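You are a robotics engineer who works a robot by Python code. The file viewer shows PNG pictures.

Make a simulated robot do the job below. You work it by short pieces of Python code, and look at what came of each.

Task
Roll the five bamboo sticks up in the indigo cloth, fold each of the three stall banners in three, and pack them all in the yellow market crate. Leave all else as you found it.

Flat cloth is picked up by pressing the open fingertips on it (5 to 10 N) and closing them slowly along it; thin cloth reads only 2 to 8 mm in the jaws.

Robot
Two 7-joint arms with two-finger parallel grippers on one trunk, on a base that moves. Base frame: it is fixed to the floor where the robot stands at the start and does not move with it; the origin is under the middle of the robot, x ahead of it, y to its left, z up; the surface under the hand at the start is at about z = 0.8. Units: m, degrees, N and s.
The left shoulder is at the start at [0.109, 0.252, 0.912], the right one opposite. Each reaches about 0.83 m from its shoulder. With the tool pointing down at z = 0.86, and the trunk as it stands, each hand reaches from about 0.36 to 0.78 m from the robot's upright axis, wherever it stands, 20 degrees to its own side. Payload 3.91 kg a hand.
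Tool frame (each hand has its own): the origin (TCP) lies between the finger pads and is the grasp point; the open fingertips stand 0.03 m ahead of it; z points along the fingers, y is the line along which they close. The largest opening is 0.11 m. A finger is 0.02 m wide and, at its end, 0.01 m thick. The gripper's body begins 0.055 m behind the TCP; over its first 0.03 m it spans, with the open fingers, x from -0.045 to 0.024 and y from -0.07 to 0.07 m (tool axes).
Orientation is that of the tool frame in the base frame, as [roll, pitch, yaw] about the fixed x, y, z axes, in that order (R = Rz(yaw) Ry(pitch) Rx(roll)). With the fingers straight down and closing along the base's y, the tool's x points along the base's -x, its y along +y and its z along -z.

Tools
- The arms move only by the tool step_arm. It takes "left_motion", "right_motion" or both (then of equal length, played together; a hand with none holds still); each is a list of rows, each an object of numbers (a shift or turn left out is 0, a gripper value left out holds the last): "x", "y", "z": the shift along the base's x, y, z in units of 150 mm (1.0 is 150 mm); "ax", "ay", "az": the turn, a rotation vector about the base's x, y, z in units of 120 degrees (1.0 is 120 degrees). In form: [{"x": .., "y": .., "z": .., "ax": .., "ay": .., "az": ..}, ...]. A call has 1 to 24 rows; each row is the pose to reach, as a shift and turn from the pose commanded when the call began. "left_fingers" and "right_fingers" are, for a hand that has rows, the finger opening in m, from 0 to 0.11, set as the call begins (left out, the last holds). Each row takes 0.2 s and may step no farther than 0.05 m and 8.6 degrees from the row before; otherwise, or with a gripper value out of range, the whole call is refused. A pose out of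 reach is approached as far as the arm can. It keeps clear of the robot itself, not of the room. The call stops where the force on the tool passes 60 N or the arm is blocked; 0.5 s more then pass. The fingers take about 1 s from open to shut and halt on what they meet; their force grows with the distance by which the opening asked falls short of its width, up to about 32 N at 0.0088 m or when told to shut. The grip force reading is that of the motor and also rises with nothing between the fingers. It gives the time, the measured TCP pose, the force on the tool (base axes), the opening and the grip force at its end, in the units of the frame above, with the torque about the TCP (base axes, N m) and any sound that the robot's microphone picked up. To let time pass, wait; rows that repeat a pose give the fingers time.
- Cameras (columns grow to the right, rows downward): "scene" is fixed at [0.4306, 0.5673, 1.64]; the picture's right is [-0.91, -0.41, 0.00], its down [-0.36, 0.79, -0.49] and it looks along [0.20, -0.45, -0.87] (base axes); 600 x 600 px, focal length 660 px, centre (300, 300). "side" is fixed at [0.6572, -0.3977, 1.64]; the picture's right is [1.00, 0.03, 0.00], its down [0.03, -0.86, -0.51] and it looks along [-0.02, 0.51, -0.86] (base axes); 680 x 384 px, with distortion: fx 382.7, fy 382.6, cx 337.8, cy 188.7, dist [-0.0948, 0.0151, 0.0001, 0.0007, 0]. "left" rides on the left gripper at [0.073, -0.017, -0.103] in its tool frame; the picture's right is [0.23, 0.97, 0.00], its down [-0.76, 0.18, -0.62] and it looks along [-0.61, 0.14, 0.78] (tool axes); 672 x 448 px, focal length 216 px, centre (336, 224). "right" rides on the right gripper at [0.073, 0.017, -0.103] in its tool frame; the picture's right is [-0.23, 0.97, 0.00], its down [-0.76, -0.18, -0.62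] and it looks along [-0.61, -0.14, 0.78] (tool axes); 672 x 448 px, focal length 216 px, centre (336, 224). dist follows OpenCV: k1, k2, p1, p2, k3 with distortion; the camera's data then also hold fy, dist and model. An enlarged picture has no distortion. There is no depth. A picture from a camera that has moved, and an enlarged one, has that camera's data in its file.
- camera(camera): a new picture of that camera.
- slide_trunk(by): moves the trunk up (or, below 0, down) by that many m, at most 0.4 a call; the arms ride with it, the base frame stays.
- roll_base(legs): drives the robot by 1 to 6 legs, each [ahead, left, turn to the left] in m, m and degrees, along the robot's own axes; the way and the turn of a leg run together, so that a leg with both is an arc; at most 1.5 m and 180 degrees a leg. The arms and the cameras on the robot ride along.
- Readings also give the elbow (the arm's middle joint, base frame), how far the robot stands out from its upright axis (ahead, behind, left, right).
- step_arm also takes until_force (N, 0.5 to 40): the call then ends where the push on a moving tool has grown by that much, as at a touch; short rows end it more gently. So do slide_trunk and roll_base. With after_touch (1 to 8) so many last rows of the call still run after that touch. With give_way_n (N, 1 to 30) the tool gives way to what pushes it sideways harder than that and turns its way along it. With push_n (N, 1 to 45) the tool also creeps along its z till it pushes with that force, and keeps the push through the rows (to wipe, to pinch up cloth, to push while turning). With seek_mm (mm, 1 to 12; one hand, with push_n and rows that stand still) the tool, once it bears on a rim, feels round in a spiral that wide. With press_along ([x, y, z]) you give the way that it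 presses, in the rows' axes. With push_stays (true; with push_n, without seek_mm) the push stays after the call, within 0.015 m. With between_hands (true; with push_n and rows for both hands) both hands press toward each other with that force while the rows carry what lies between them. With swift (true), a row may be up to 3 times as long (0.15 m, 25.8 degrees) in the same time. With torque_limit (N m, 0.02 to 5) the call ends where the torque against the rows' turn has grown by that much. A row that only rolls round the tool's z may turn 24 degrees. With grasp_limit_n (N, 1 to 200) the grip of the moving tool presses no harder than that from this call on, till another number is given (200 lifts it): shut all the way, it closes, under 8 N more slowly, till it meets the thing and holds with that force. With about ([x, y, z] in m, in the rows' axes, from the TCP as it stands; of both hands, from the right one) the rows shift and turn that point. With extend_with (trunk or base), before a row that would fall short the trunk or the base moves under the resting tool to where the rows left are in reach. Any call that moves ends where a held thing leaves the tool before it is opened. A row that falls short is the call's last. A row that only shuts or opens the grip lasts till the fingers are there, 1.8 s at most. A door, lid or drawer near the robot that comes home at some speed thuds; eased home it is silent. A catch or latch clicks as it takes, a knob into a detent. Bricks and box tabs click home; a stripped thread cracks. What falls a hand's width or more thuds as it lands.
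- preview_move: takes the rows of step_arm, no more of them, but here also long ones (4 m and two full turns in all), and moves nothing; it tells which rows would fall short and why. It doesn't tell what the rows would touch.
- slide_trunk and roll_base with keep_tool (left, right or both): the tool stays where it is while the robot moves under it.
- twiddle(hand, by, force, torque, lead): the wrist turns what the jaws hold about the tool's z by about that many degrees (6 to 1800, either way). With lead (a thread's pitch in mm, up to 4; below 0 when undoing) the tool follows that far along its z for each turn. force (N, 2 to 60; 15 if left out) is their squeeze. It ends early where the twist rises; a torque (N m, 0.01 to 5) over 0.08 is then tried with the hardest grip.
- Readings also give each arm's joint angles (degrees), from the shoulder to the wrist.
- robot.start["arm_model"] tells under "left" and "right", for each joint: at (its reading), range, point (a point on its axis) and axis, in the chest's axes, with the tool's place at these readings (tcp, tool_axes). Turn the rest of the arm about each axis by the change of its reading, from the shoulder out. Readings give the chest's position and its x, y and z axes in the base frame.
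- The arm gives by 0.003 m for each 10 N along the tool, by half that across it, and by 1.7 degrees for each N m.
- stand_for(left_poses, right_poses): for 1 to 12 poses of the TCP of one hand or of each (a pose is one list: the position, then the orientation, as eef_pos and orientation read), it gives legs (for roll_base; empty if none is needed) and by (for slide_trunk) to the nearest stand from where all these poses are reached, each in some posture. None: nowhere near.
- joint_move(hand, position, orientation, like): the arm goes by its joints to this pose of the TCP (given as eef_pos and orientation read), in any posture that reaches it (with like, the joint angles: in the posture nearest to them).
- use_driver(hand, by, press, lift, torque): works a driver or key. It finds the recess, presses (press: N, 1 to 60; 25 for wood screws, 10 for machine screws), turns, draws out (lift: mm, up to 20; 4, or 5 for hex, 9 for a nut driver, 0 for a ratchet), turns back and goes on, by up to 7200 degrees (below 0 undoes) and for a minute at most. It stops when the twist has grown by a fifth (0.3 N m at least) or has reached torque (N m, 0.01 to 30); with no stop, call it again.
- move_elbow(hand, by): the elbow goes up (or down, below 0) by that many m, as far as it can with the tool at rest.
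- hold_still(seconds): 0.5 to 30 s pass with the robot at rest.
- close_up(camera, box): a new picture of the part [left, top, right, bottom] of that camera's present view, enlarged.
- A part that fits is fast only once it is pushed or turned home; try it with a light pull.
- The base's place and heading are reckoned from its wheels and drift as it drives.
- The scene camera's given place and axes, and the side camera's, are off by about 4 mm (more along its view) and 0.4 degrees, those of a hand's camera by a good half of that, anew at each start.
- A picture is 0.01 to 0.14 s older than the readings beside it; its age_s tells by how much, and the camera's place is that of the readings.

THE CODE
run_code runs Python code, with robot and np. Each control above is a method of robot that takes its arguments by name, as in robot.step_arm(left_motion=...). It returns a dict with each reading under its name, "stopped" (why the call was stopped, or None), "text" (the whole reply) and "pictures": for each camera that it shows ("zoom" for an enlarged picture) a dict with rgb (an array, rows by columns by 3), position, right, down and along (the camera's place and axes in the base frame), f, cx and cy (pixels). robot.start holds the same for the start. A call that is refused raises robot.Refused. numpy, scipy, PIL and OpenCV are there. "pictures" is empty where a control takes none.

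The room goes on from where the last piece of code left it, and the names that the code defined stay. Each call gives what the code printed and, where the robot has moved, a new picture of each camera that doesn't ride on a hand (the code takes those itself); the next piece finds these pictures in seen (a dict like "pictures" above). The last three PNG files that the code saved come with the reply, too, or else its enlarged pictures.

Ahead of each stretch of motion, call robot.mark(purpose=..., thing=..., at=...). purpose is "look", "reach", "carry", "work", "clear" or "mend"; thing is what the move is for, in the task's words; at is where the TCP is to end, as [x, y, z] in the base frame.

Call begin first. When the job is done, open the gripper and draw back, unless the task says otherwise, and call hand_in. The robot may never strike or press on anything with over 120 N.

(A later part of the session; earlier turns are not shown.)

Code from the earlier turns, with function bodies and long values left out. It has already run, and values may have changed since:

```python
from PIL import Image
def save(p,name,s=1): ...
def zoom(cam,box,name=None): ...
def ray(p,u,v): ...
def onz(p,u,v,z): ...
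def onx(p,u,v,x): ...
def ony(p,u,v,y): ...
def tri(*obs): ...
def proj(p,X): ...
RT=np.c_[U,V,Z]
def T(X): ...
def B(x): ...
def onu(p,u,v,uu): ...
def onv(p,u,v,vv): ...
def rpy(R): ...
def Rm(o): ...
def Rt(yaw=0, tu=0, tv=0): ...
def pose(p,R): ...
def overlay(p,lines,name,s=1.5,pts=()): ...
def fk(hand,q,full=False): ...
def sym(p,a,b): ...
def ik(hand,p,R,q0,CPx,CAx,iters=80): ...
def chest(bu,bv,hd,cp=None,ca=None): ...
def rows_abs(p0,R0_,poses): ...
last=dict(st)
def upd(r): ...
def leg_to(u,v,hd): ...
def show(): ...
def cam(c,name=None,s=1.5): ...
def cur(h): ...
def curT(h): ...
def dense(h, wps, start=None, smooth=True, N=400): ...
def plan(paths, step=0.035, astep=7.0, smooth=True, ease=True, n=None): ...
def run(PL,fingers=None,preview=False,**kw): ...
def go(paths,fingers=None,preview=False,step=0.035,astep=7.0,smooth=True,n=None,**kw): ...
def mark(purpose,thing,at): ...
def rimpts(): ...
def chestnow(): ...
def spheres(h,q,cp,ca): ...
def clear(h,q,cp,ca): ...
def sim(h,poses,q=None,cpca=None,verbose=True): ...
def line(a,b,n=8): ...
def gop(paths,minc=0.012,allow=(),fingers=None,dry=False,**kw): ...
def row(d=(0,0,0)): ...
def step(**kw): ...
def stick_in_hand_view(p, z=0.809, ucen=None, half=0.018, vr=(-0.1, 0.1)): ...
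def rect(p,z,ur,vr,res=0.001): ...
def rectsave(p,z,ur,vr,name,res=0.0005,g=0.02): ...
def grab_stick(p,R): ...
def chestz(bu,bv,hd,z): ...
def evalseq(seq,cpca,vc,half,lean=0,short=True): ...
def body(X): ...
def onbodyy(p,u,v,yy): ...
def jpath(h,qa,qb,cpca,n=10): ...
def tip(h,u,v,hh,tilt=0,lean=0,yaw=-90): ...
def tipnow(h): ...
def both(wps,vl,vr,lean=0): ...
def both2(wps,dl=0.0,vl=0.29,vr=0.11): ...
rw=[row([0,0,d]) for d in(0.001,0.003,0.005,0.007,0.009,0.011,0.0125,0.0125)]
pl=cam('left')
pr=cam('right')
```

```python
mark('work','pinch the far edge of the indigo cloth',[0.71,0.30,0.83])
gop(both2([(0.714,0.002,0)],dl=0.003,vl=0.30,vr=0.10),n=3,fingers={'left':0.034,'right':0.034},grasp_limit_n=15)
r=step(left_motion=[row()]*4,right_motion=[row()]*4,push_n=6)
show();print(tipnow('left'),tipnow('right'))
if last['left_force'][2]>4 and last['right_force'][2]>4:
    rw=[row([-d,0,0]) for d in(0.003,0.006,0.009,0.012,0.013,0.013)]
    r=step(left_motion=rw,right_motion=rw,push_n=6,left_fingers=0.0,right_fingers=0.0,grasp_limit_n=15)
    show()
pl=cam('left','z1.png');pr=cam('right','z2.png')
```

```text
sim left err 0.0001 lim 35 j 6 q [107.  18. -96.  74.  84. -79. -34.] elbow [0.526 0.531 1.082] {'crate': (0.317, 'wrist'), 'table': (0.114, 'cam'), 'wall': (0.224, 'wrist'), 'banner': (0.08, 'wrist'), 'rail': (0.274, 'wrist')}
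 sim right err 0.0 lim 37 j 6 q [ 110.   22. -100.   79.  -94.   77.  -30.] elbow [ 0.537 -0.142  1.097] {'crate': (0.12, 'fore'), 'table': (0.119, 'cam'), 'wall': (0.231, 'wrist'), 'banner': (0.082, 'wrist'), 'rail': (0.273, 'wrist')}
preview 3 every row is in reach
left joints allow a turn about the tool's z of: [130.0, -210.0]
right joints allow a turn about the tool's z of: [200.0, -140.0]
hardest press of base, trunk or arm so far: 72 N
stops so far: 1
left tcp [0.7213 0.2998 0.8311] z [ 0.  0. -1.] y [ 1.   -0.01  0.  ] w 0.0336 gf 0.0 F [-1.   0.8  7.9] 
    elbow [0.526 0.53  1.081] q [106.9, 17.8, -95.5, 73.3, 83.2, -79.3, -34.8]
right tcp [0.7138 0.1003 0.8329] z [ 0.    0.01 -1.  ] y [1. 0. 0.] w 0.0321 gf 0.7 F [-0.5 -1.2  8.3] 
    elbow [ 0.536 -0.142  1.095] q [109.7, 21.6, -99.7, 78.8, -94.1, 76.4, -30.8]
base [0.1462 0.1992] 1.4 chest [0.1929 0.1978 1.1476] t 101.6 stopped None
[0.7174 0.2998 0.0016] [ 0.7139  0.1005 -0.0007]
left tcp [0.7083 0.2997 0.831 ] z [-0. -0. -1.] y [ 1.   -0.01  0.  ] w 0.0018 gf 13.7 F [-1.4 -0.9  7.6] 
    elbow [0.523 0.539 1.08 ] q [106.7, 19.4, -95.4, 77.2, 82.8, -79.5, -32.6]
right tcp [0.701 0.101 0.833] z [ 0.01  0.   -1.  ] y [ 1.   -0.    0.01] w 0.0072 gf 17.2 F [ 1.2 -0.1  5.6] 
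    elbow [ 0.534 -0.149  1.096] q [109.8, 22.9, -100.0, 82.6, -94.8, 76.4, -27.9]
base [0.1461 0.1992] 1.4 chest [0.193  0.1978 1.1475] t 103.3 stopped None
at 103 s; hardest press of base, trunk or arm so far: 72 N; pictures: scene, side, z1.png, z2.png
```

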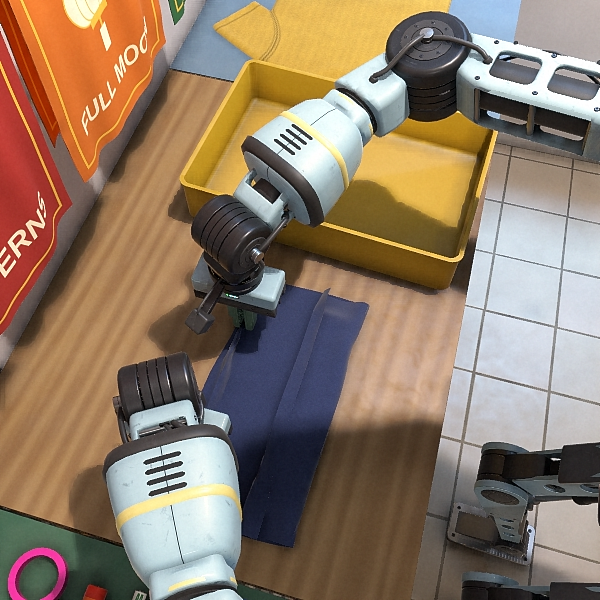

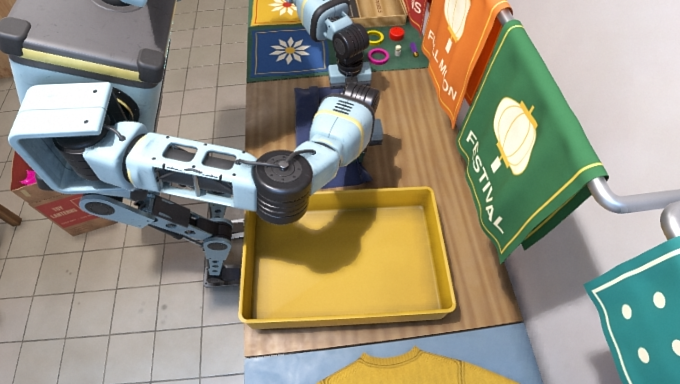

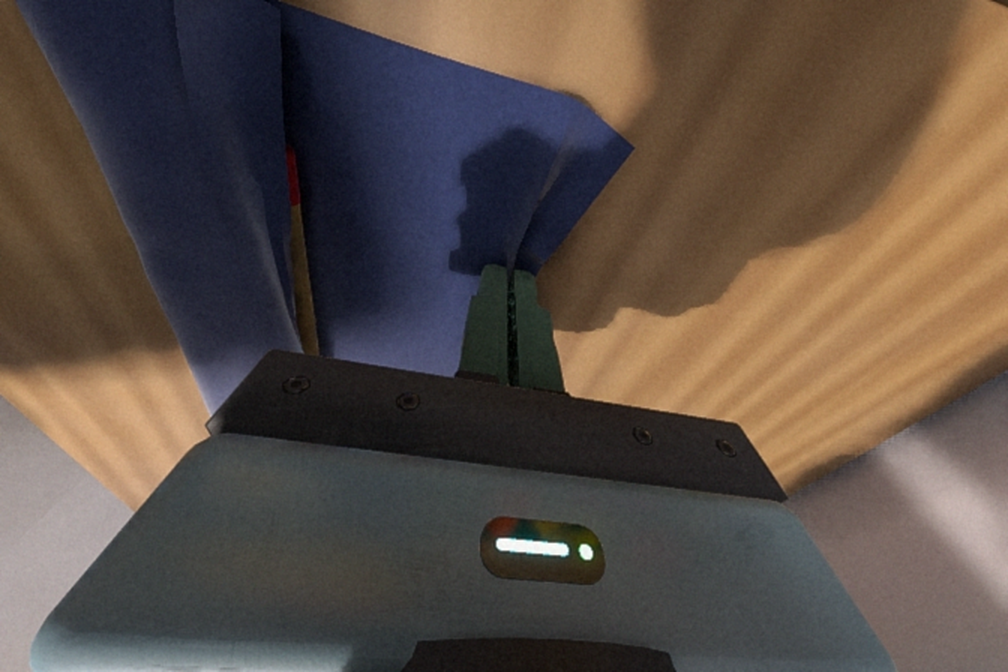

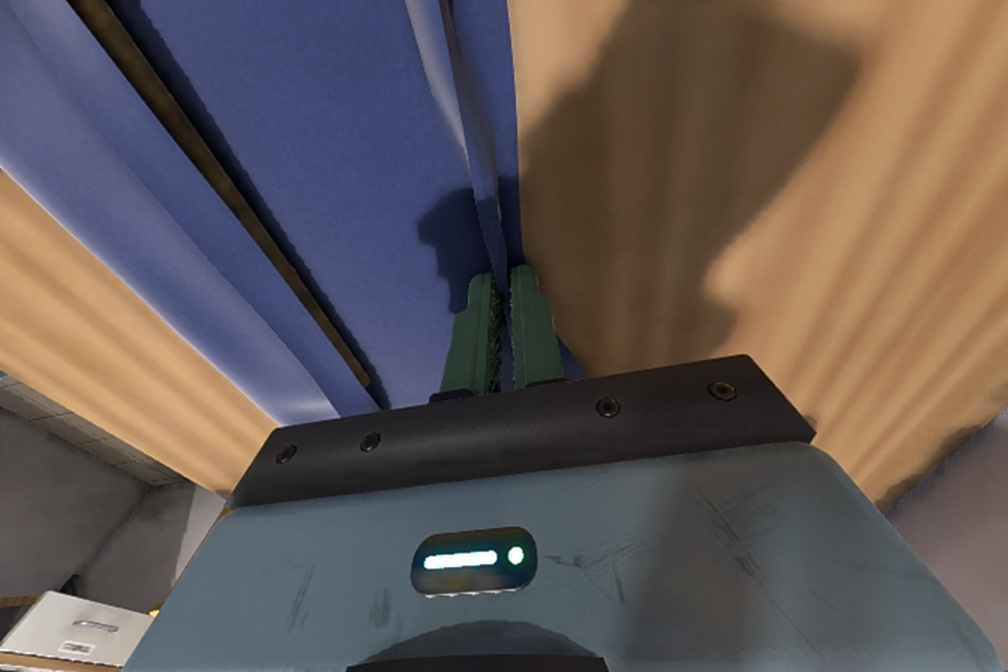

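```python
mark('work','wind the indigo cloth round the bamboo sticks',[0.53,0.30,0.845])
gop(both2([(0.692,0.030,0),(0.668,0.061,5),(0.632,0.080,12),(0.592,0.078,22),(0.560,0.055,32),(0.540,0.026,42)],dl=0.0055,vl=0.2997,vr=0.101),step=0.022)
show();print(tipnow('left'),tipnow('right'))
pl=cam('left','z1.png');pr=cam('right','z2.png')
zs=zoom('scene',[220,280,420,580],'z3.png')
```

```text
sim left err 0.0001 lim 7 j 4 q [ 105.   27. -115.  137.   23.  -97.   26.] elbow [0.504 0.581 1.065] {'crate': (0.293, 'wrist'), 'table': (0.092, 'cam'), 'wall': (0.238, 'wrist'), 'banner': (0.084, 'wrist'), 'rail': (0.259, 'wrist')}
 sim right err 0.0002 lim 4 j 4 q [ 109.   24. -119.  140. -154.   99.   34.] elbow [ 0.528 -0.16   1.085] {'crate': (0.092, 'fore'), 'table': (0.119, 'cam'), 'wall': (0.247, 'wrist'), 'banner': (0.092, 'wrist'), 'rail': (0.261, 'wrist')}
preview 13 every row is in reach
left joints allow a turn about the tool's z of: [240.0, -240.0]
right joints allow a turn about the tool's z of: [150.0, -240.0]
hardest press of base, trunk or arm so far: 72 N
stops so far: 1
left tcp [0.5292 0.3002 0.8443] z [ 0.67 -0.   -0.74] y [0.74 0.   0.67] w 0.0018 gf 14.1 F [1.6 0.1 0.8] 
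    elbow [0.503 0.582 1.06 ] q [104.3, 26.8, -114.6, 137.3, 22.0, -97.3, 26.2]
right tcp [0.5204 0.1005 0.8486] z [ 0.67 -0.   -0.75] y [0.75 0.   0.67] w 0.006 gf 13.2 F [-0.  -0.3  0.1] 
    elbow [ 0.527 -0.164  1.078] q [108.1, 24.9, -118.5, 139.7, -155.3, 99.5, 33.1]
base [0.1461 0.1992] 1.4 chest [0.194  0.1981 1.1475] t 106.3 stopped None
[0.5453 0.3001 0.0225] [0.5404 0.1005 0.0226]
at 106 s; hardest press of base, trunk or arm so far: 72 N; pictures: scene, side, z1.png, z2.png, z3.png
```

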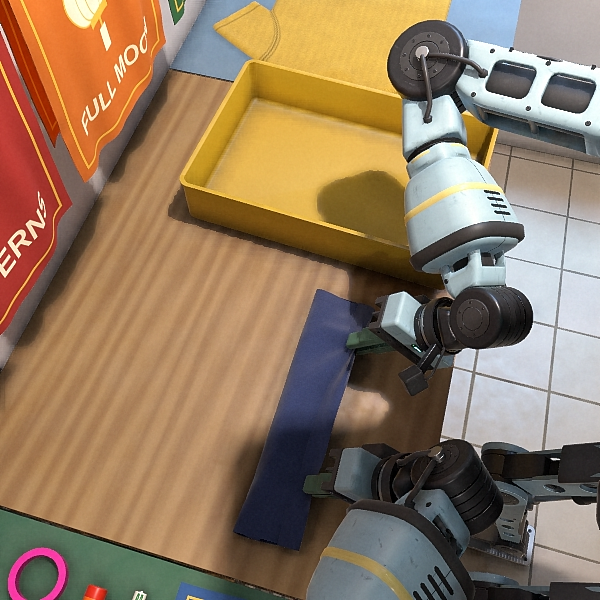

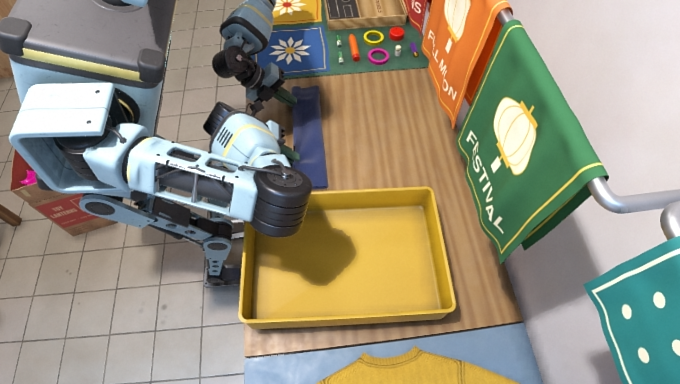

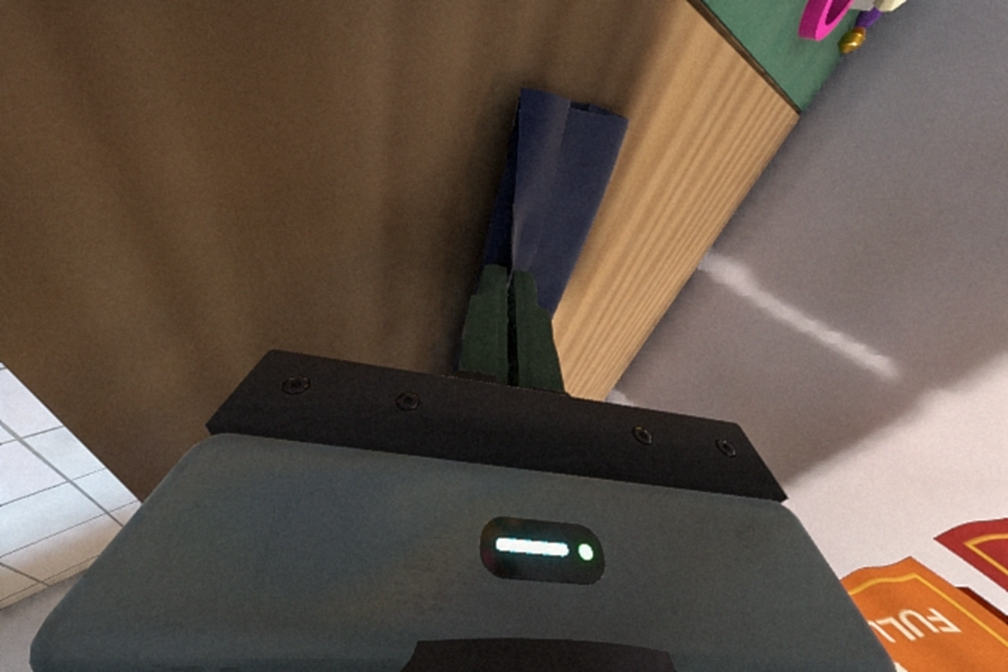

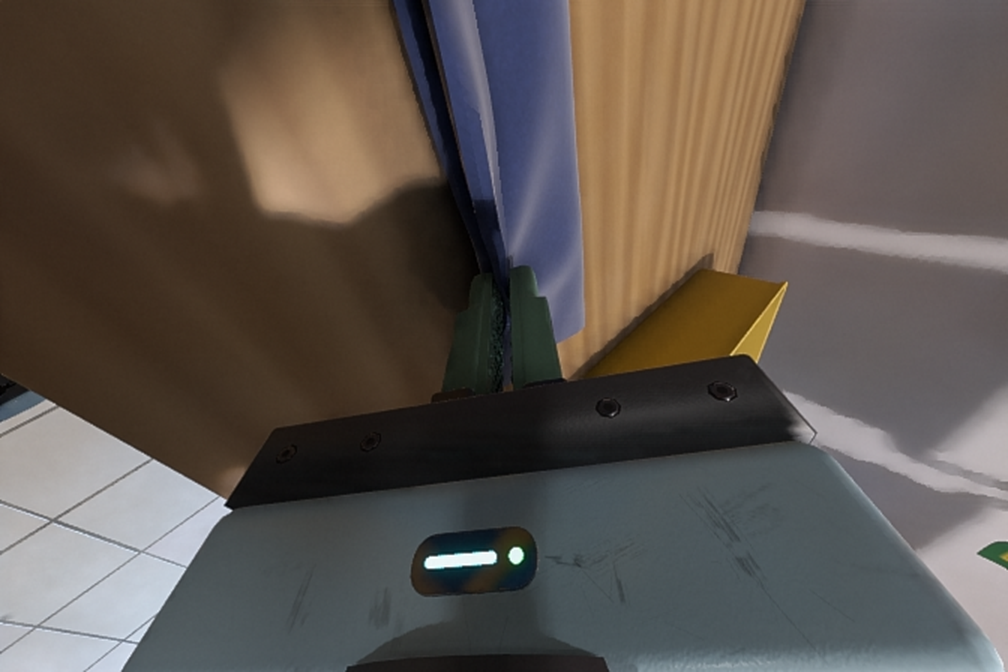

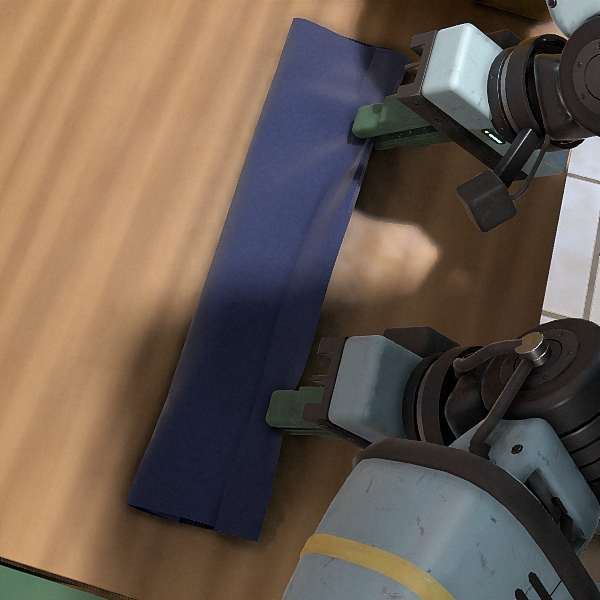

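```python
for k,a,z in [('front R',(293,20),0.808),('front M',(205,285),0.812),('front L',(127,505),0.808),('rear R',(405,52),0.808),('rear M',(335,265),0.815),('rear L',(258,541),0.812),('B edge L',(214,529),0.815),('B edge M',(290,265),0.825)]: print(k,T(onz(zs,*a,z)))
z1=zoom('scene',[220,490,320,570],'z1.png')
z2=zoom('side',[275,150,345,192],'z2.png')
rectsave(pl,0.812,(0.48,0.68),(0.2,0.42),'z3.png',res=0.0004)
```

```text
front R [0.6194 0.0238 0.808 ]
front M [0.6208 0.2352 0.812 ]
front L [0.6256 0.3789 0.808 ]
rear R [0.5347 0.0273 0.808 ]
rear M [0.5427 0.1996 0.815 ]
rear L [0.5437 0.3773 0.812 ]
B edge L [0.5706 0.3786 0.815 ]
B edge M [0.5702 0.2113 0.825 ]
at 106 s; hardest press of base, trunk or arm so far: 72 N; pictures: z1.png, z2.png, z3.png
```

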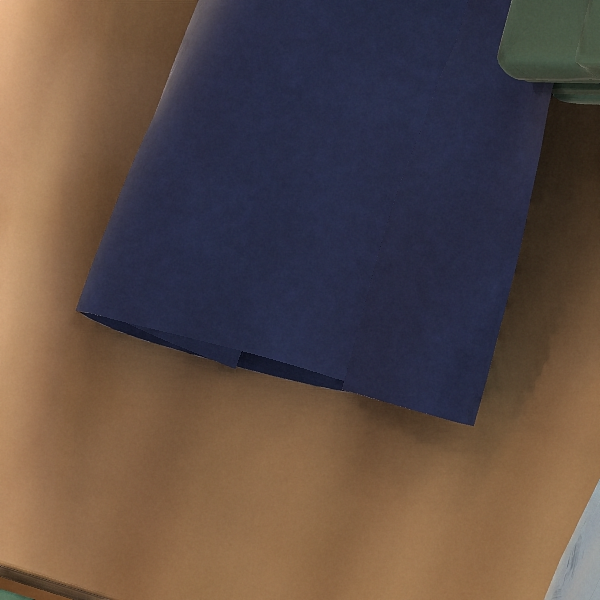

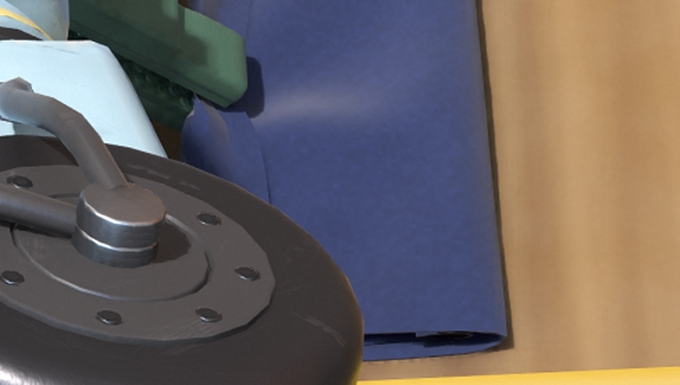

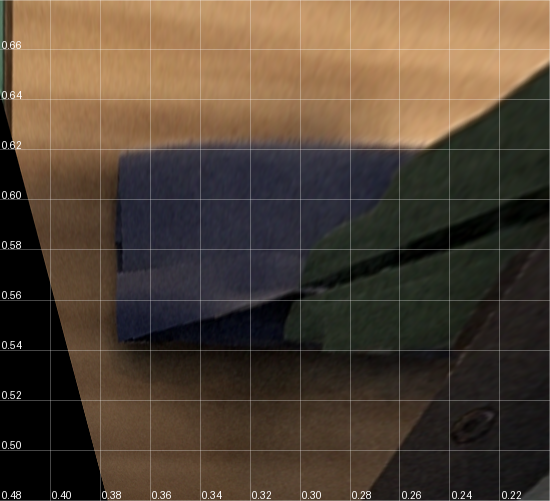

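```python
mark('work','roll the bamboo sticks into a tight bundle',[0.595,0.30,0.93])
gop(both2([(0.556,0.055,32),(0.582,0.080,18),(0.597,0.092,8),(0.596,0.104,4)],dl=0.0055,vl=0.2997,vr=0.101),step=0.016)
show();print(tipnow('left'),tipnow('right'))
pl=cam('left','z1.png');pr=cam('right','z2.png')
zs=zoom('scene',[220,280,420,580],'z3.png')
```

```text
sim left err 0.0 lim 7 j 4 q [117.  30. -93. 111.  85. -86. -10.] elbow [0.507 0.597 1.139] {'crate': (0.297, 'wrist'), 'table': (0.1, 'cam'), 'wall': (0.355, 'wrist'), 'banner': (0.182, 'wrist'), 'rail': (0.277, 'wrist')}
 sim right err 0.0 lim 4 j 4 q [121.  32. -97. 115. -93.  84.  -6.] elbow [ 0.517 -0.199  1.157] {'crate': (0.098, 'fore'), 'table': (0.126, 'cam'), 'wall': (0.364, 'wrist'), 'banner': (0.191, 'wrist'), 'rail': (0.282, 'wrist')}
preview 9 every row is in reach
left joints allow a turn about the tool's z of: [160.0, -180.0]
right joints allow a turn about the tool's z of: [180.0, -160.0]
hardest press of base, trunk or arm so far: 72 N
stops so far: 1
left tcp [0.6039 0.2989 0.933 ] z [ 0.07  0.01 -1.  ] y [ 1.   -0.    0.07] w 0.0018 gf 13.8 F [ 0.1 -0.   0.1] 
    elbow [0.508 0.595 1.135] q [115.9, 29.6, -92.2, 110.6, 84.8, -87.5, -10.0]
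right tcp [0.593  0.1013 0.9379] z [ 0.07 -0.   -1.  ] y [1.   0.   0.07] w 0.0063 gf 14.5 F [-0.1 -0.5 -0.1] 
    elbow [ 0.517 -0.2    1.155] q [120.2, 32.2, -96.4, 115.2, -93.4, 84.4, -5.6]
base [0.1461 0.1992] 1.4 chest [0.1937 0.198  1.1485] t 108.7 stopped None
[0.6019 0.2991 0.1036] [0.5953 0.1012 0.1044]
at 109 s; hardest press of base, trunk or arm so far: 72 N; pictures: scene, side, z1.png, z2.png, z3.png
```

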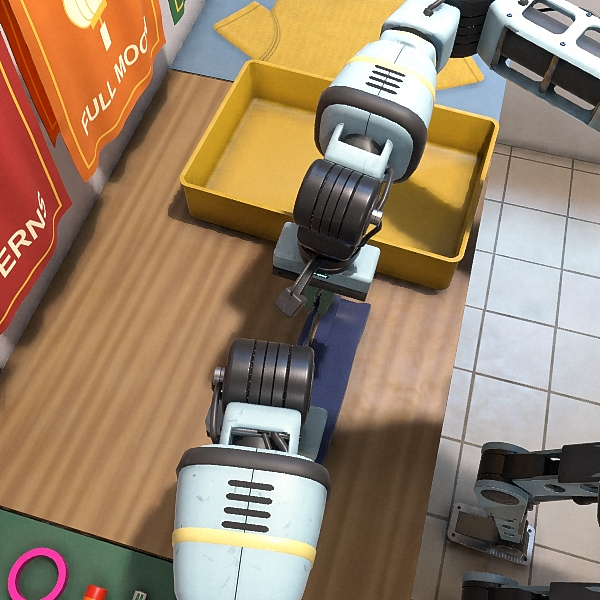

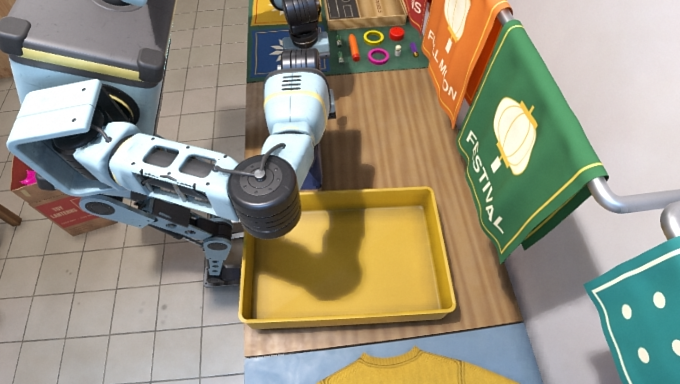

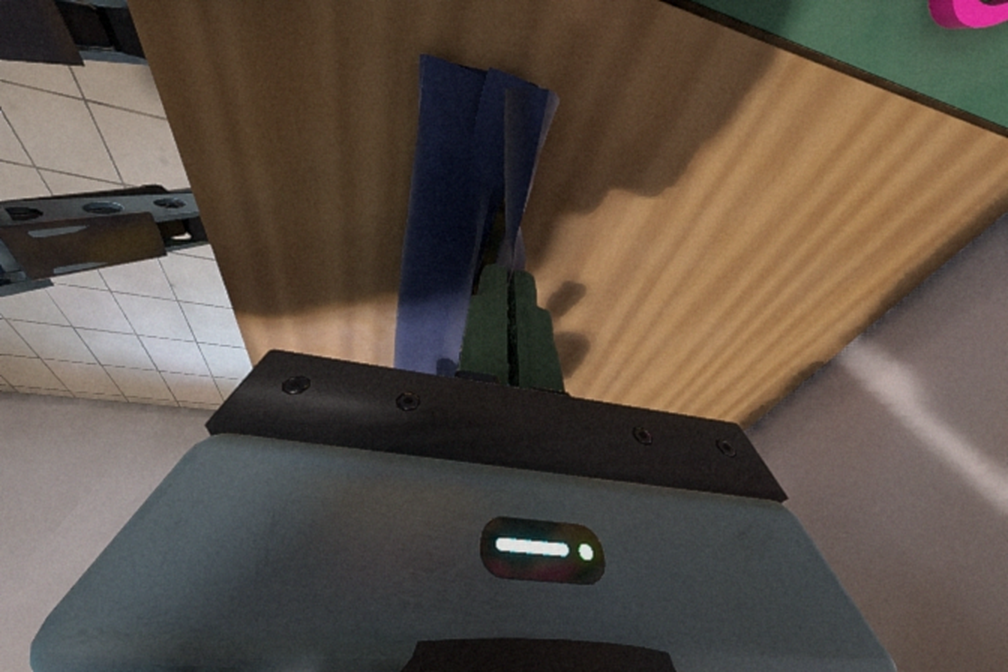

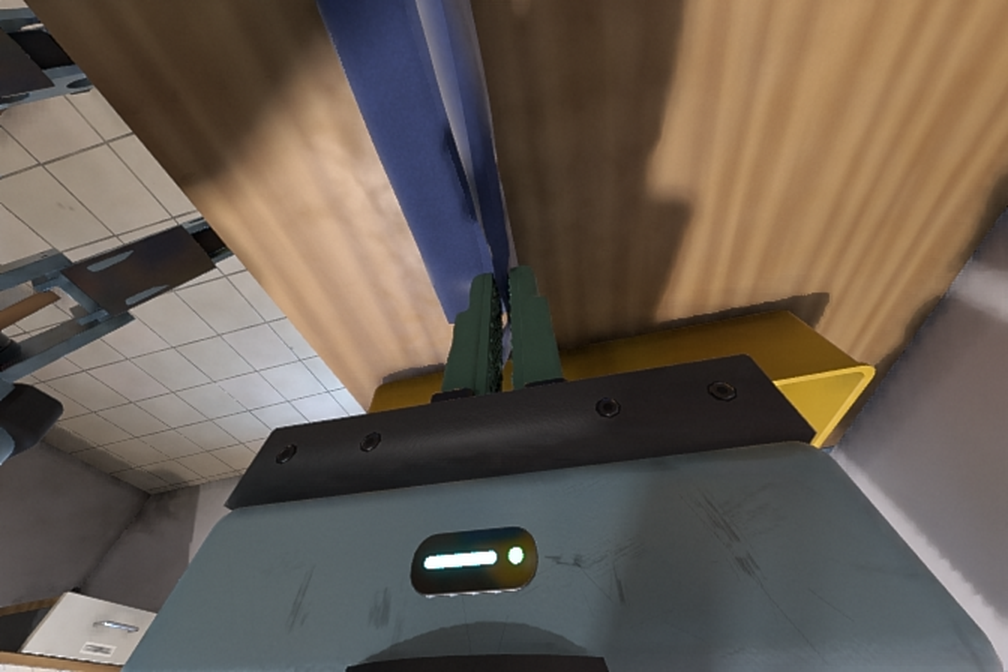

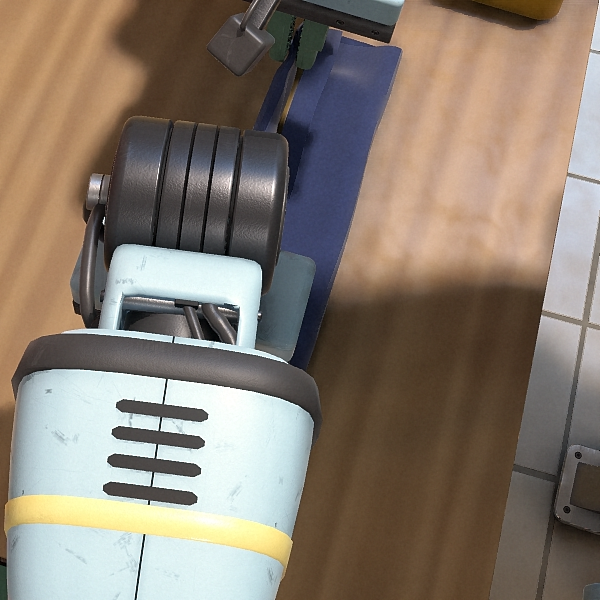

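```python
def bright(p,name,g=0.55):
    a=np.asarray(p['rgb']).astype(float)/255
    Image.fromarray((a**g*255).astype(np.uint8)).save(name)
z1=zoom('left',[240,20,420,260]);bright(z1,'z1.png')
z2=zoom('scene',[290,285,380,385]);bright(z2,'z2.png',0.7)
z3=zoom('right',[200,0,400,240]);bright(z3,'z3.png',0.7)
```

```text
at 109 s; hardest press of base, trunk or arm so far: 72 N; pictures: z1.png, z2.png, z3.png
```

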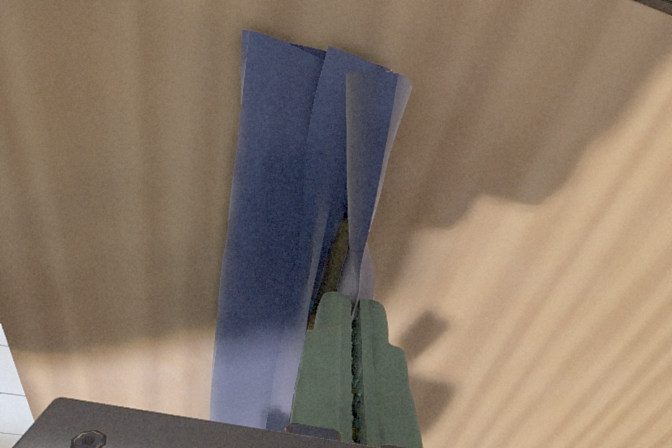

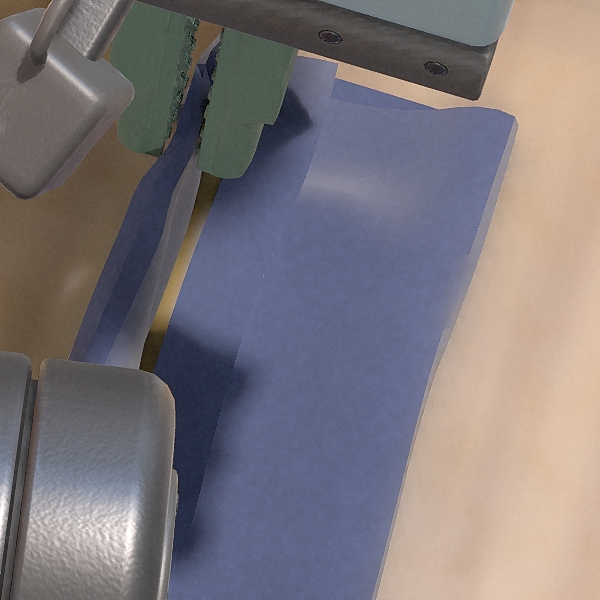

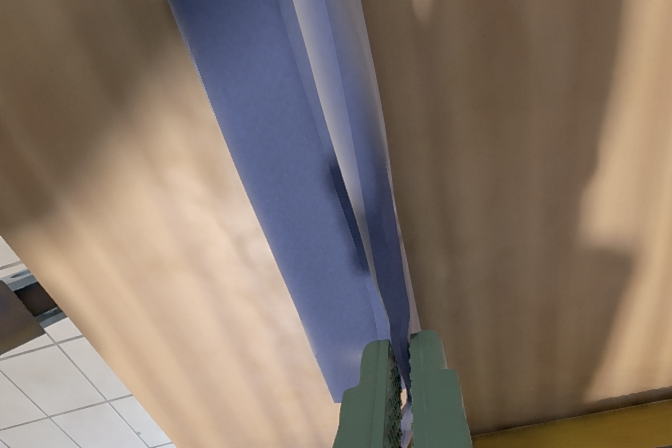

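```python
gop(both2([(0.596,0.119,3)],dl=0.0055,vl=0.2997,vr=0.101),n=3)
show();print(tipnow('left'),tipnow('right'))
z1=zoom('left',[240,20,420,260]);bright(z1,'z1.png')
z2=zoom('scene',[290,285,380,385]);bright(z2,'z2.png',0.7)
z3=zoom('side',[280,160,340,195]);bright(z3,'z3.png',0.7)
```

```text
sim left err 0.0001 lim 26 j 6 q [117.  30. -91. 110.  87. -89. -11.] elbow [0.507 0.596 1.142] {'crate': (0.362, 'wrist'), 'table': (0.219, 'cam'), 'wall': (0.351, 'wrist'), 'banner': (0.178, 'wrist'), 'rail': (0.265, 'wrist')}
 sim right err 0.0001 lim 29 j 4 q [121.  32. -95. 114. -90.  86.  -7.] elbow [ 0.517 -0.199  1.162] {'crate': (0.203, 'fore'), 'table': (0.226, 'cam'), 'wall': (0.361, 'wrist'), 'banner': (0.188, 'wrist'), 'rail': (0.27, 'wrist')}
preview 3 every row is in reach
left joints allow a turn about the tool's z of: [160.0, -180.0]
right joints allow a turn about the tool's z of: [180.0, -160.0]
hardest press of base, trunk or arm so far: 72 N
stops so far: 1
left tcp [0.6035 0.3005 0.948 ] z [ 0.05 -0.   -1.  ] y [1.   0.   0.05] w 0.0018 gf 13.6 F [ 0.1 -0.1 -0.1] 
    elbow [0.506 0.597 1.141] q [116.9, 30.0, -90.7, 110.5, 87.1, -88.7, -10.6]
right tcp [0.5951 0.1011 0.9526] z [ 0.05 -0.   -1.  ] y [ 1.   -0.    0.05] w 0.0063 gf 13.8 F [-0.  -0.1 -0.5] 
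    elbow [ 0.517 -0.2    1.161] q [121.2, 32.2, -94.9, 113.9, -90.2, 85.8, -7.1]
base [0.1461 0.1991] 1.4 chest [0.1938 0.1981 1.1485] t 110.1 stopped None
[0.6012 0.3004 0.1185] [0.5966 0.1011 0.119 ]
at 111 s; hardest press of base, trunk or arm so far: 72 N; pictures: scene, side, z1.png, z2.png, z3.png
```

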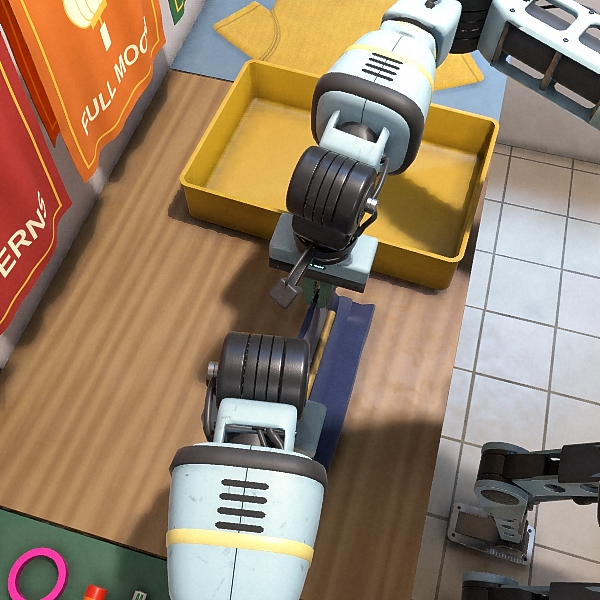

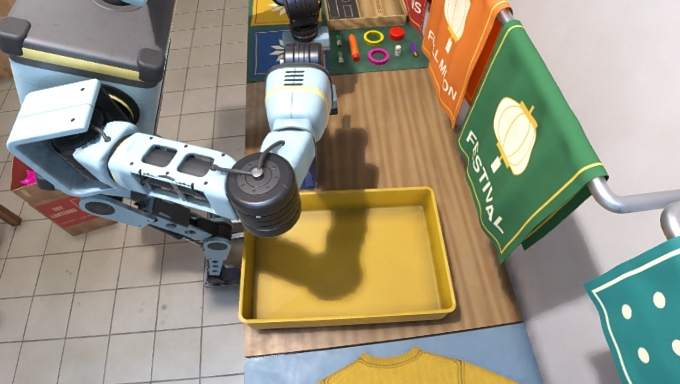

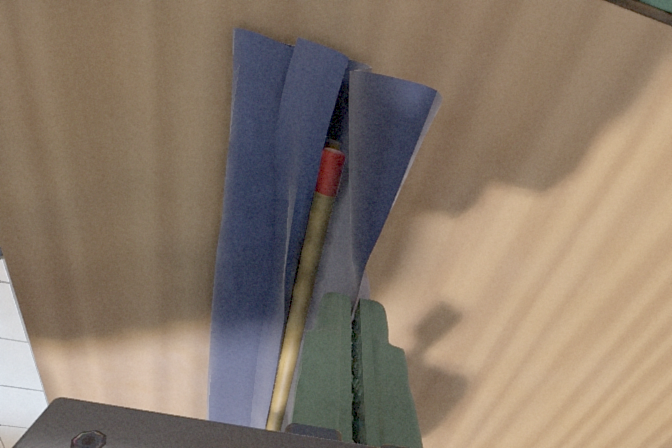

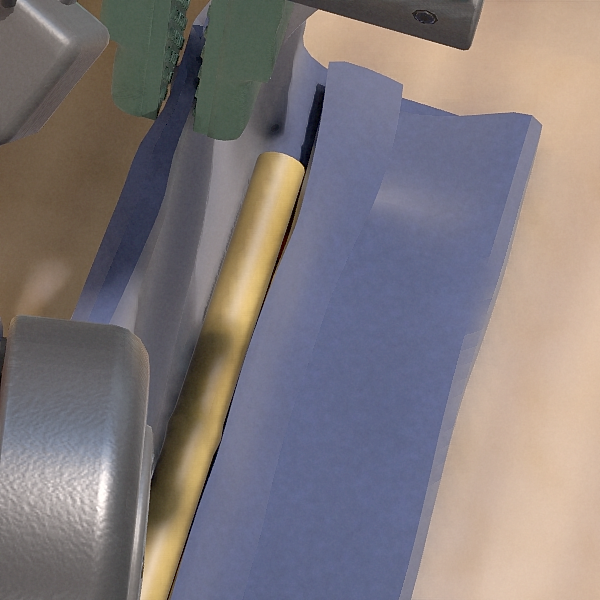

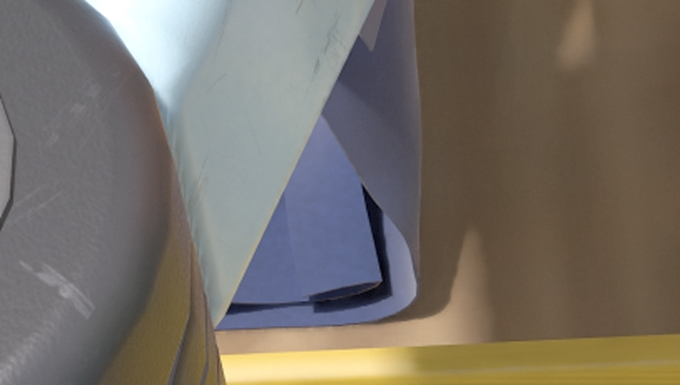

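```python
gop(both2([(0.590,0.133,3)],dl=0.0055,vl=0.2997,vr=0.101),n=3)
show();print(tipnow('left'),tipnow('right'))
z1=zoom('left',[240,20,420,260]);bright(z1,'z1.png')
z2=zoom('scene',[290,285,380,385]);bright(z2,'z2.png',0.7)
z3=zoom('side',[280,160,340,195]);bright(z3,'z3.png',0.7)
```

```text
sim left err 0.0001 lim 25 j 6 q [118.  30. -90. 111.  89. -90. -10.] elbow [0.507 0.597 1.149] {'crate': (0.373, 'wrist'), 'table': (0.234, 'cam'), 'wall': (0.353, 'wrist'), 'banner': (0.18, 'wrist'), 'rail': (0.261, 'wrist')}
 sim right err 0.0001 lim 28 j 6 q [123.  32. -94. 115. -89.  87.  -6.] elbow [ 0.515 -0.201  1.169] {'crate': (0.215, 'fore'), 'table': (0.24, 'cam'), 'wall': (0.362, 'wrist'), 'banner': (0.189, 'wrist'), 'rail': (0.266, 'wrist')}
preview 3 every row is in reach
left joints allow a turn about the tool's z of: [160.0, -180.0]
right joints allow a turn about the tool's z of: [180.0, -160.0]
hardest press of base, trunk or arm so far: 72 N
stops so far: 1
left tcp [0.5979 0.2991 0.9624] z [ 0.05 -0.   -1.  ] y [1.   0.   0.05] w 0.0018 gf 13.7 F [ 0.1 -0.  -0.1] 
    elbow [0.506 0.597 1.148] q [118.1, 30.1, -89.5, 111.6, 88.6, -90.0, -9.6]
right tcp [0.5883 0.1008 0.9664] z [ 0.05 -0.   -1.  ] y [ 1.   -0.    0.05] w 0.0063 gf 14.6 F [-0.1 -0.1 -0.4] 
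    elbow [ 0.516 -0.201  1.168] q [122.4, 32.5, -93.7, 115.3, -88.6, 87.1, -6.1]
base [0.1461 0.1991] 1.4 chest [0.1938 0.1979 1.1485] t 111.9 stopped None
[0.5955 0.299  0.1329] [0.5898 0.1008 0.1328]
at 112 s; hardest press of base, trunk or arm so far: 72 N; pictures: scene, side, z1.png, z2.png, z3.png
```

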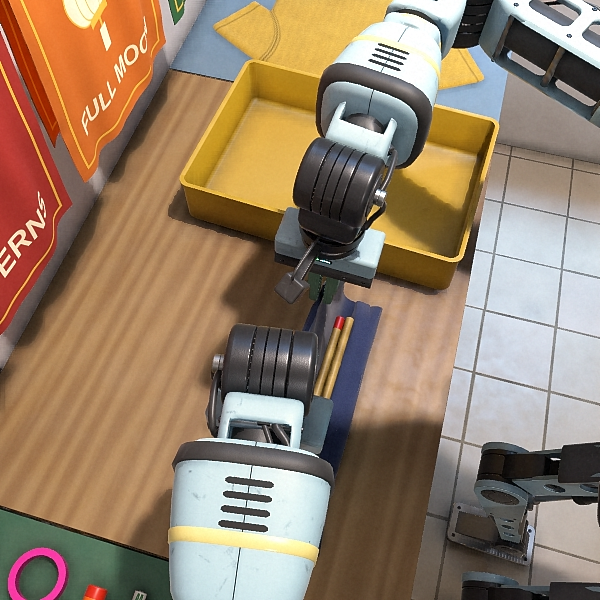

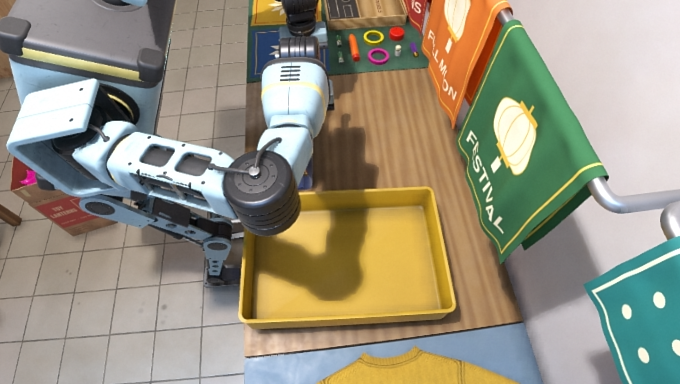

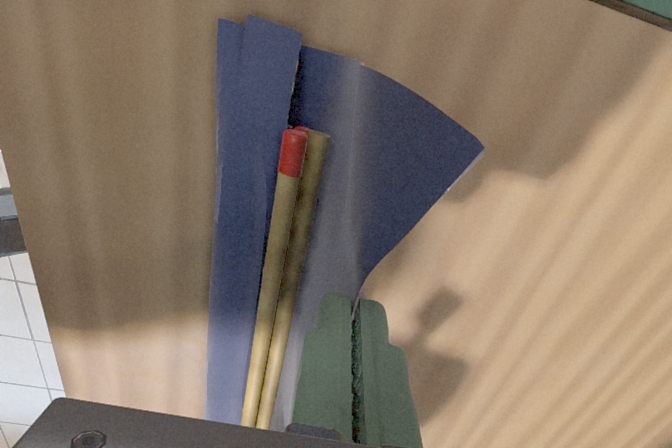

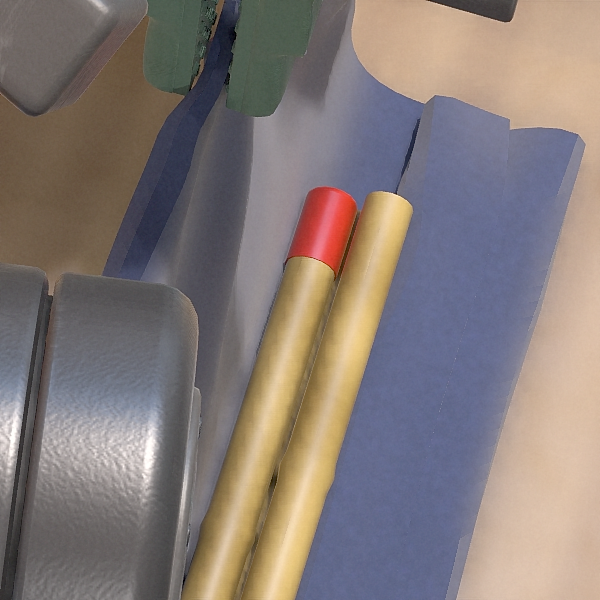

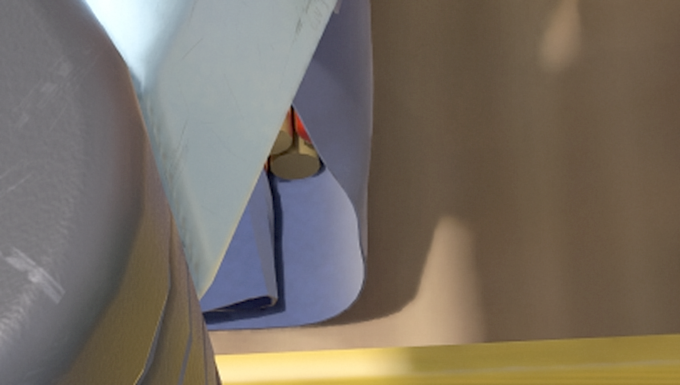

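```python
print('5',tri((z2,389,203),(z3,280,137))[0]@RT,'3',[T(onz(z3,294,165,z)) for z in(0.806,)])
for k,a,z in [('5',(389,203),0.82),('4',(333,198),0.824),('rear fold',(583,140),0.806),('rear fold mid',(470,520),0.806),('apex',(428,100),0.812),('B edge',(510,125),0.814)]: print('scene',k,T(onz(z2,*a,z)))
for k,a,z in [('5',(293,140),0.817),('4',(320,138),0.82),('rear fold',(219,22),0.803),('rear fold mid',(208,330),0.803),('apex',(300,35),0.808),('B edge',(248,17),0.812)]: print('left',k,T(onz(z1,*a,z)))
z4=zoom('left',[300,60,350,130]);bright(z4,'z1.png')
z5=zoom('side',[298,166,318,186]);bright(z5,'z2.png',0.7)
pr=cam('right');bright(pr,'z3.png',0.7)
```

```text
5 [0.5645 0.0594 0.8128] 3 [array([0.5709, 0.056 , 0.806 ])]
scene 5 [0.5603 0.063  0.82  ]
scene 4 [0.5729 0.0675 0.824 ]
scene rear fold [0.5206 0.026  0.806 ]
scene rear fold mid [0.5237 0.1298 0.806 ]
scene apex [0.5586 0.029  0.812 ]
scene B edge [0.538  0.0314 0.814 ]
left 5 [0.5683 0.3341 0.817 ]
left 4 [0.5819 0.3385 0.82  ]
left rear fold [0.5264 0.3726 0.803 ]
left rear fold mid [0.5246 0.1963 0.803 ]
left apex [0.5649 0.3768 0.808 ]
left B edge [0.5408 0.3774 0.812 ]
at 112 s; hardest press of base, trunk or arm so far: 72 N; pictures: z1.png, z2.png, z3.png
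```

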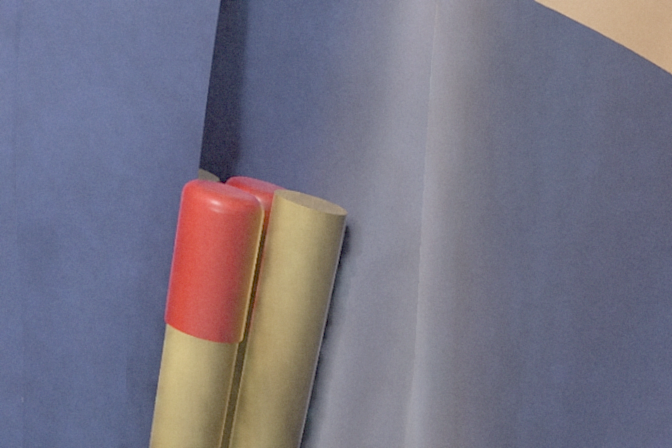

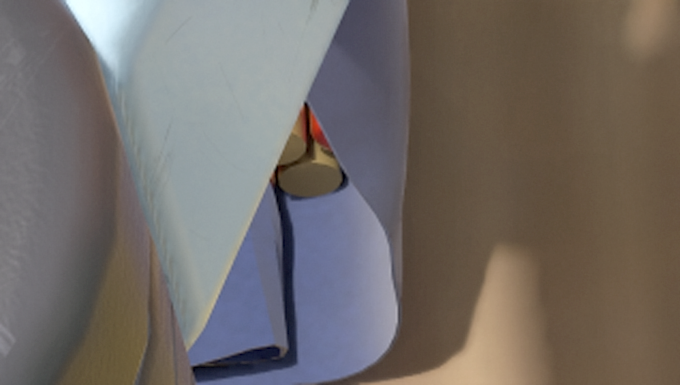

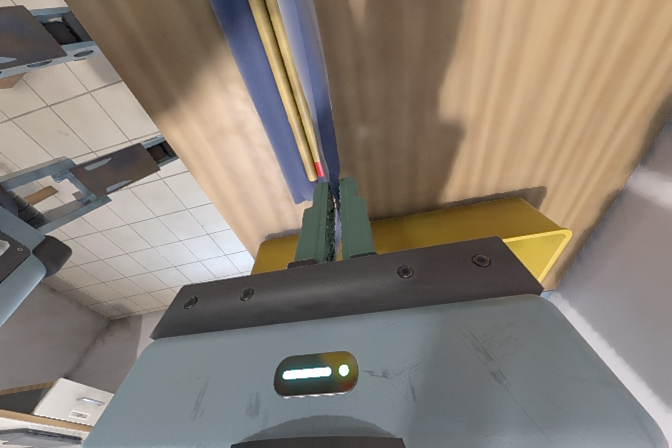

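```python
mark('mend','lay the far part of the indigo cloth flat',[0.70,0.30,0.835])
gop(both2([(0.618,0.120,0),(0.655,0.092,-4),(0.685,0.052,-4),(0.702,0.014,0),(0.699,0.003,0)],dl=0.0035,vl=0.2997,vr=0.101),step=0.022)
show();print(tipnow('left'),tipnow('right'))
pl=cam('left');bright(pl,'z1.png');pr=cam('right');bright(pr,'z2.png',0.7)
zs=zoom('scene',[220,280,420,580]);bright(zs,'z3.png',0.7)
```

```text
sim left err 0.0001 lim 25 j 6 q [107.  20. -95.  78.  83. -80. -32.] elbow [0.523 0.541 1.082] {'crate': (0.316, 'wrist'), 'table': (0.116, 'cam'), 'wall': (0.234, 'wrist'), 'banner': (0.071, 'wrist'), 'rail': (0.225, 'wrist')}
 sim right err 0.0001 lim 28 j 6 q [ 110.   23. -100.   83.  -95.   77.  -28.] elbow [ 0.534 -0.15   1.097] {'crate': (0.12, 'fore'), 'table': (0.12, 'cam'), 'wall': (0.241, 'wrist'), 'banner': (0.076, 'wrist'), 'rail': (0.227, 'wrist')}
preview 10 every row is in reach
left joints allow a turn about the tool's z of: [140.0, -200.0]
right joints allow a turn about the tool's z of: [200.0, -140.0]
hardest press of base, trunk or arm so far: 72 N
stops so far: 1
left tcp [0.7065 0.3    0.8327] z [ 0.  0. -1.] y [ 1.   -0.01  0.  ] w 0.0018 gf 13.2 F [-0.1 -0.8  0.4] 
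    elbow [0.523 0.541 1.082] q [107.0, 19.7, -95.6, 78.2, 82.7, -79.7, -31.8]
right tcp [0.6985 0.1011 0.837 ] z [ 0.  0. -1.] y [1.   0.01 0.  ] w 0.0063 gf 14.3 F [-0.1  0.   0.1] 
    elbow [ 0.534 -0.152  1.097] q [109.9, 23.2, -99.5, 83.6, -94.9, 77.1, -27.7]
base [0.1461 0.1992] 1.4 chest [0.1938 0.1979 1.1478] t 114.8 stopped None
[0.7026 0.3001 0.0032] [0.6985 0.1012 0.0034]
at 115 s; hardest press of base, trunk or arm so far: 72 N; pictures: scene, side, z1.png, z2.png, z3.png
```

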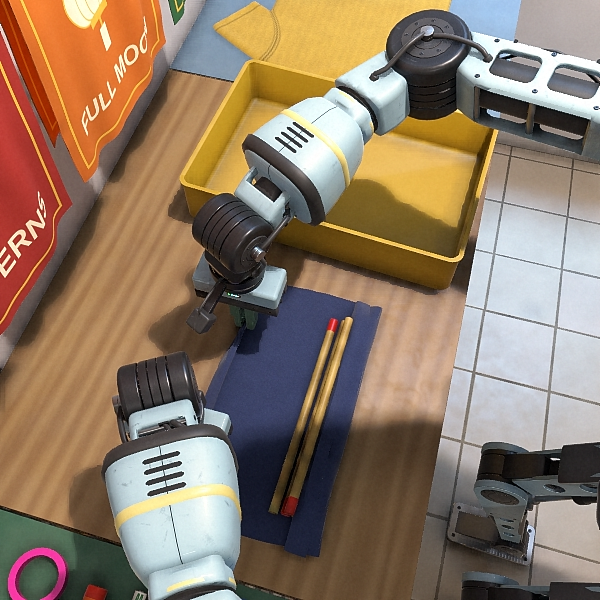

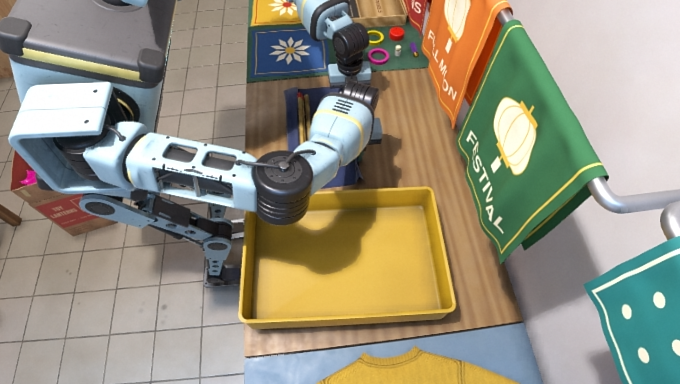

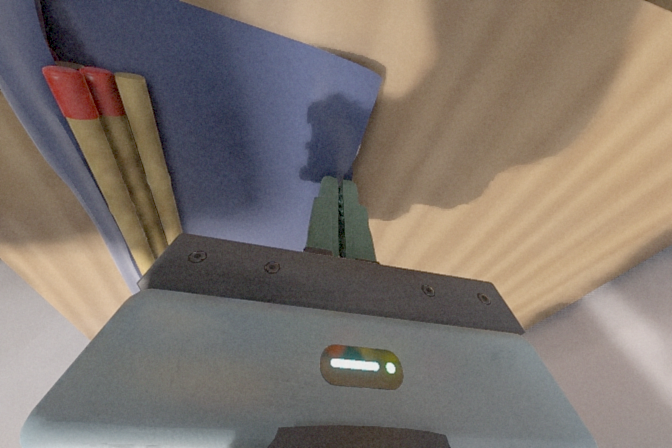

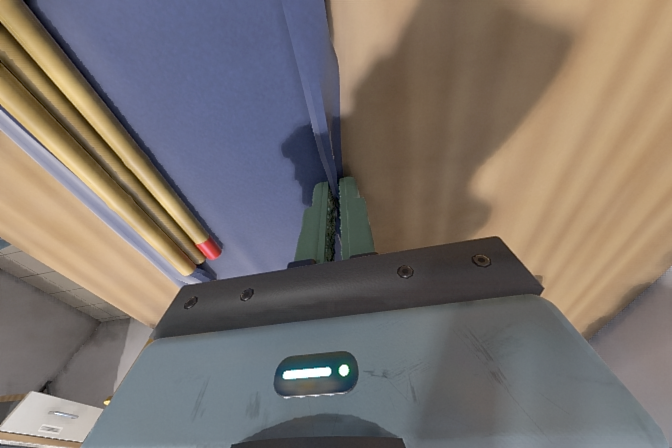

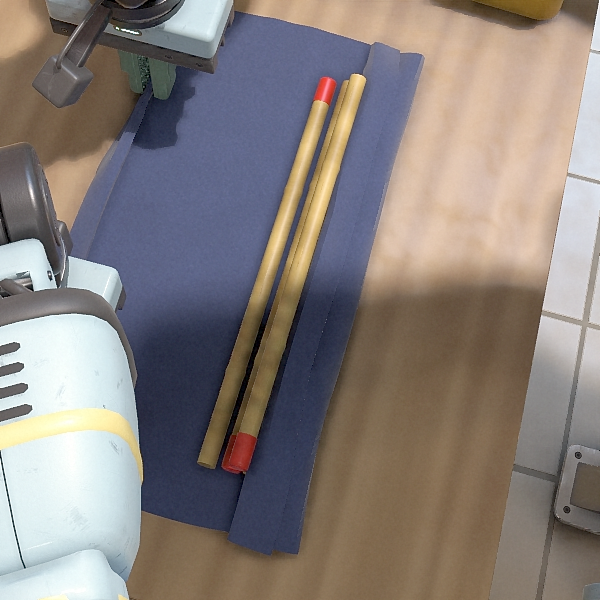

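```python
z1=zoom('left',[270,20,420,220]);bright(z1,'z1.png')
z2=zoom('scene',[250,480,340,570]);bright(z2,'z2.png',0.55)
z3=zoom('left',[0,0,200,260]);bright(z3,'z3.png')
```

```text
at 115 s; hardest press of base, trunk or arm so far: 72 N; pictures: z1.png, z2.png, z3.png
```

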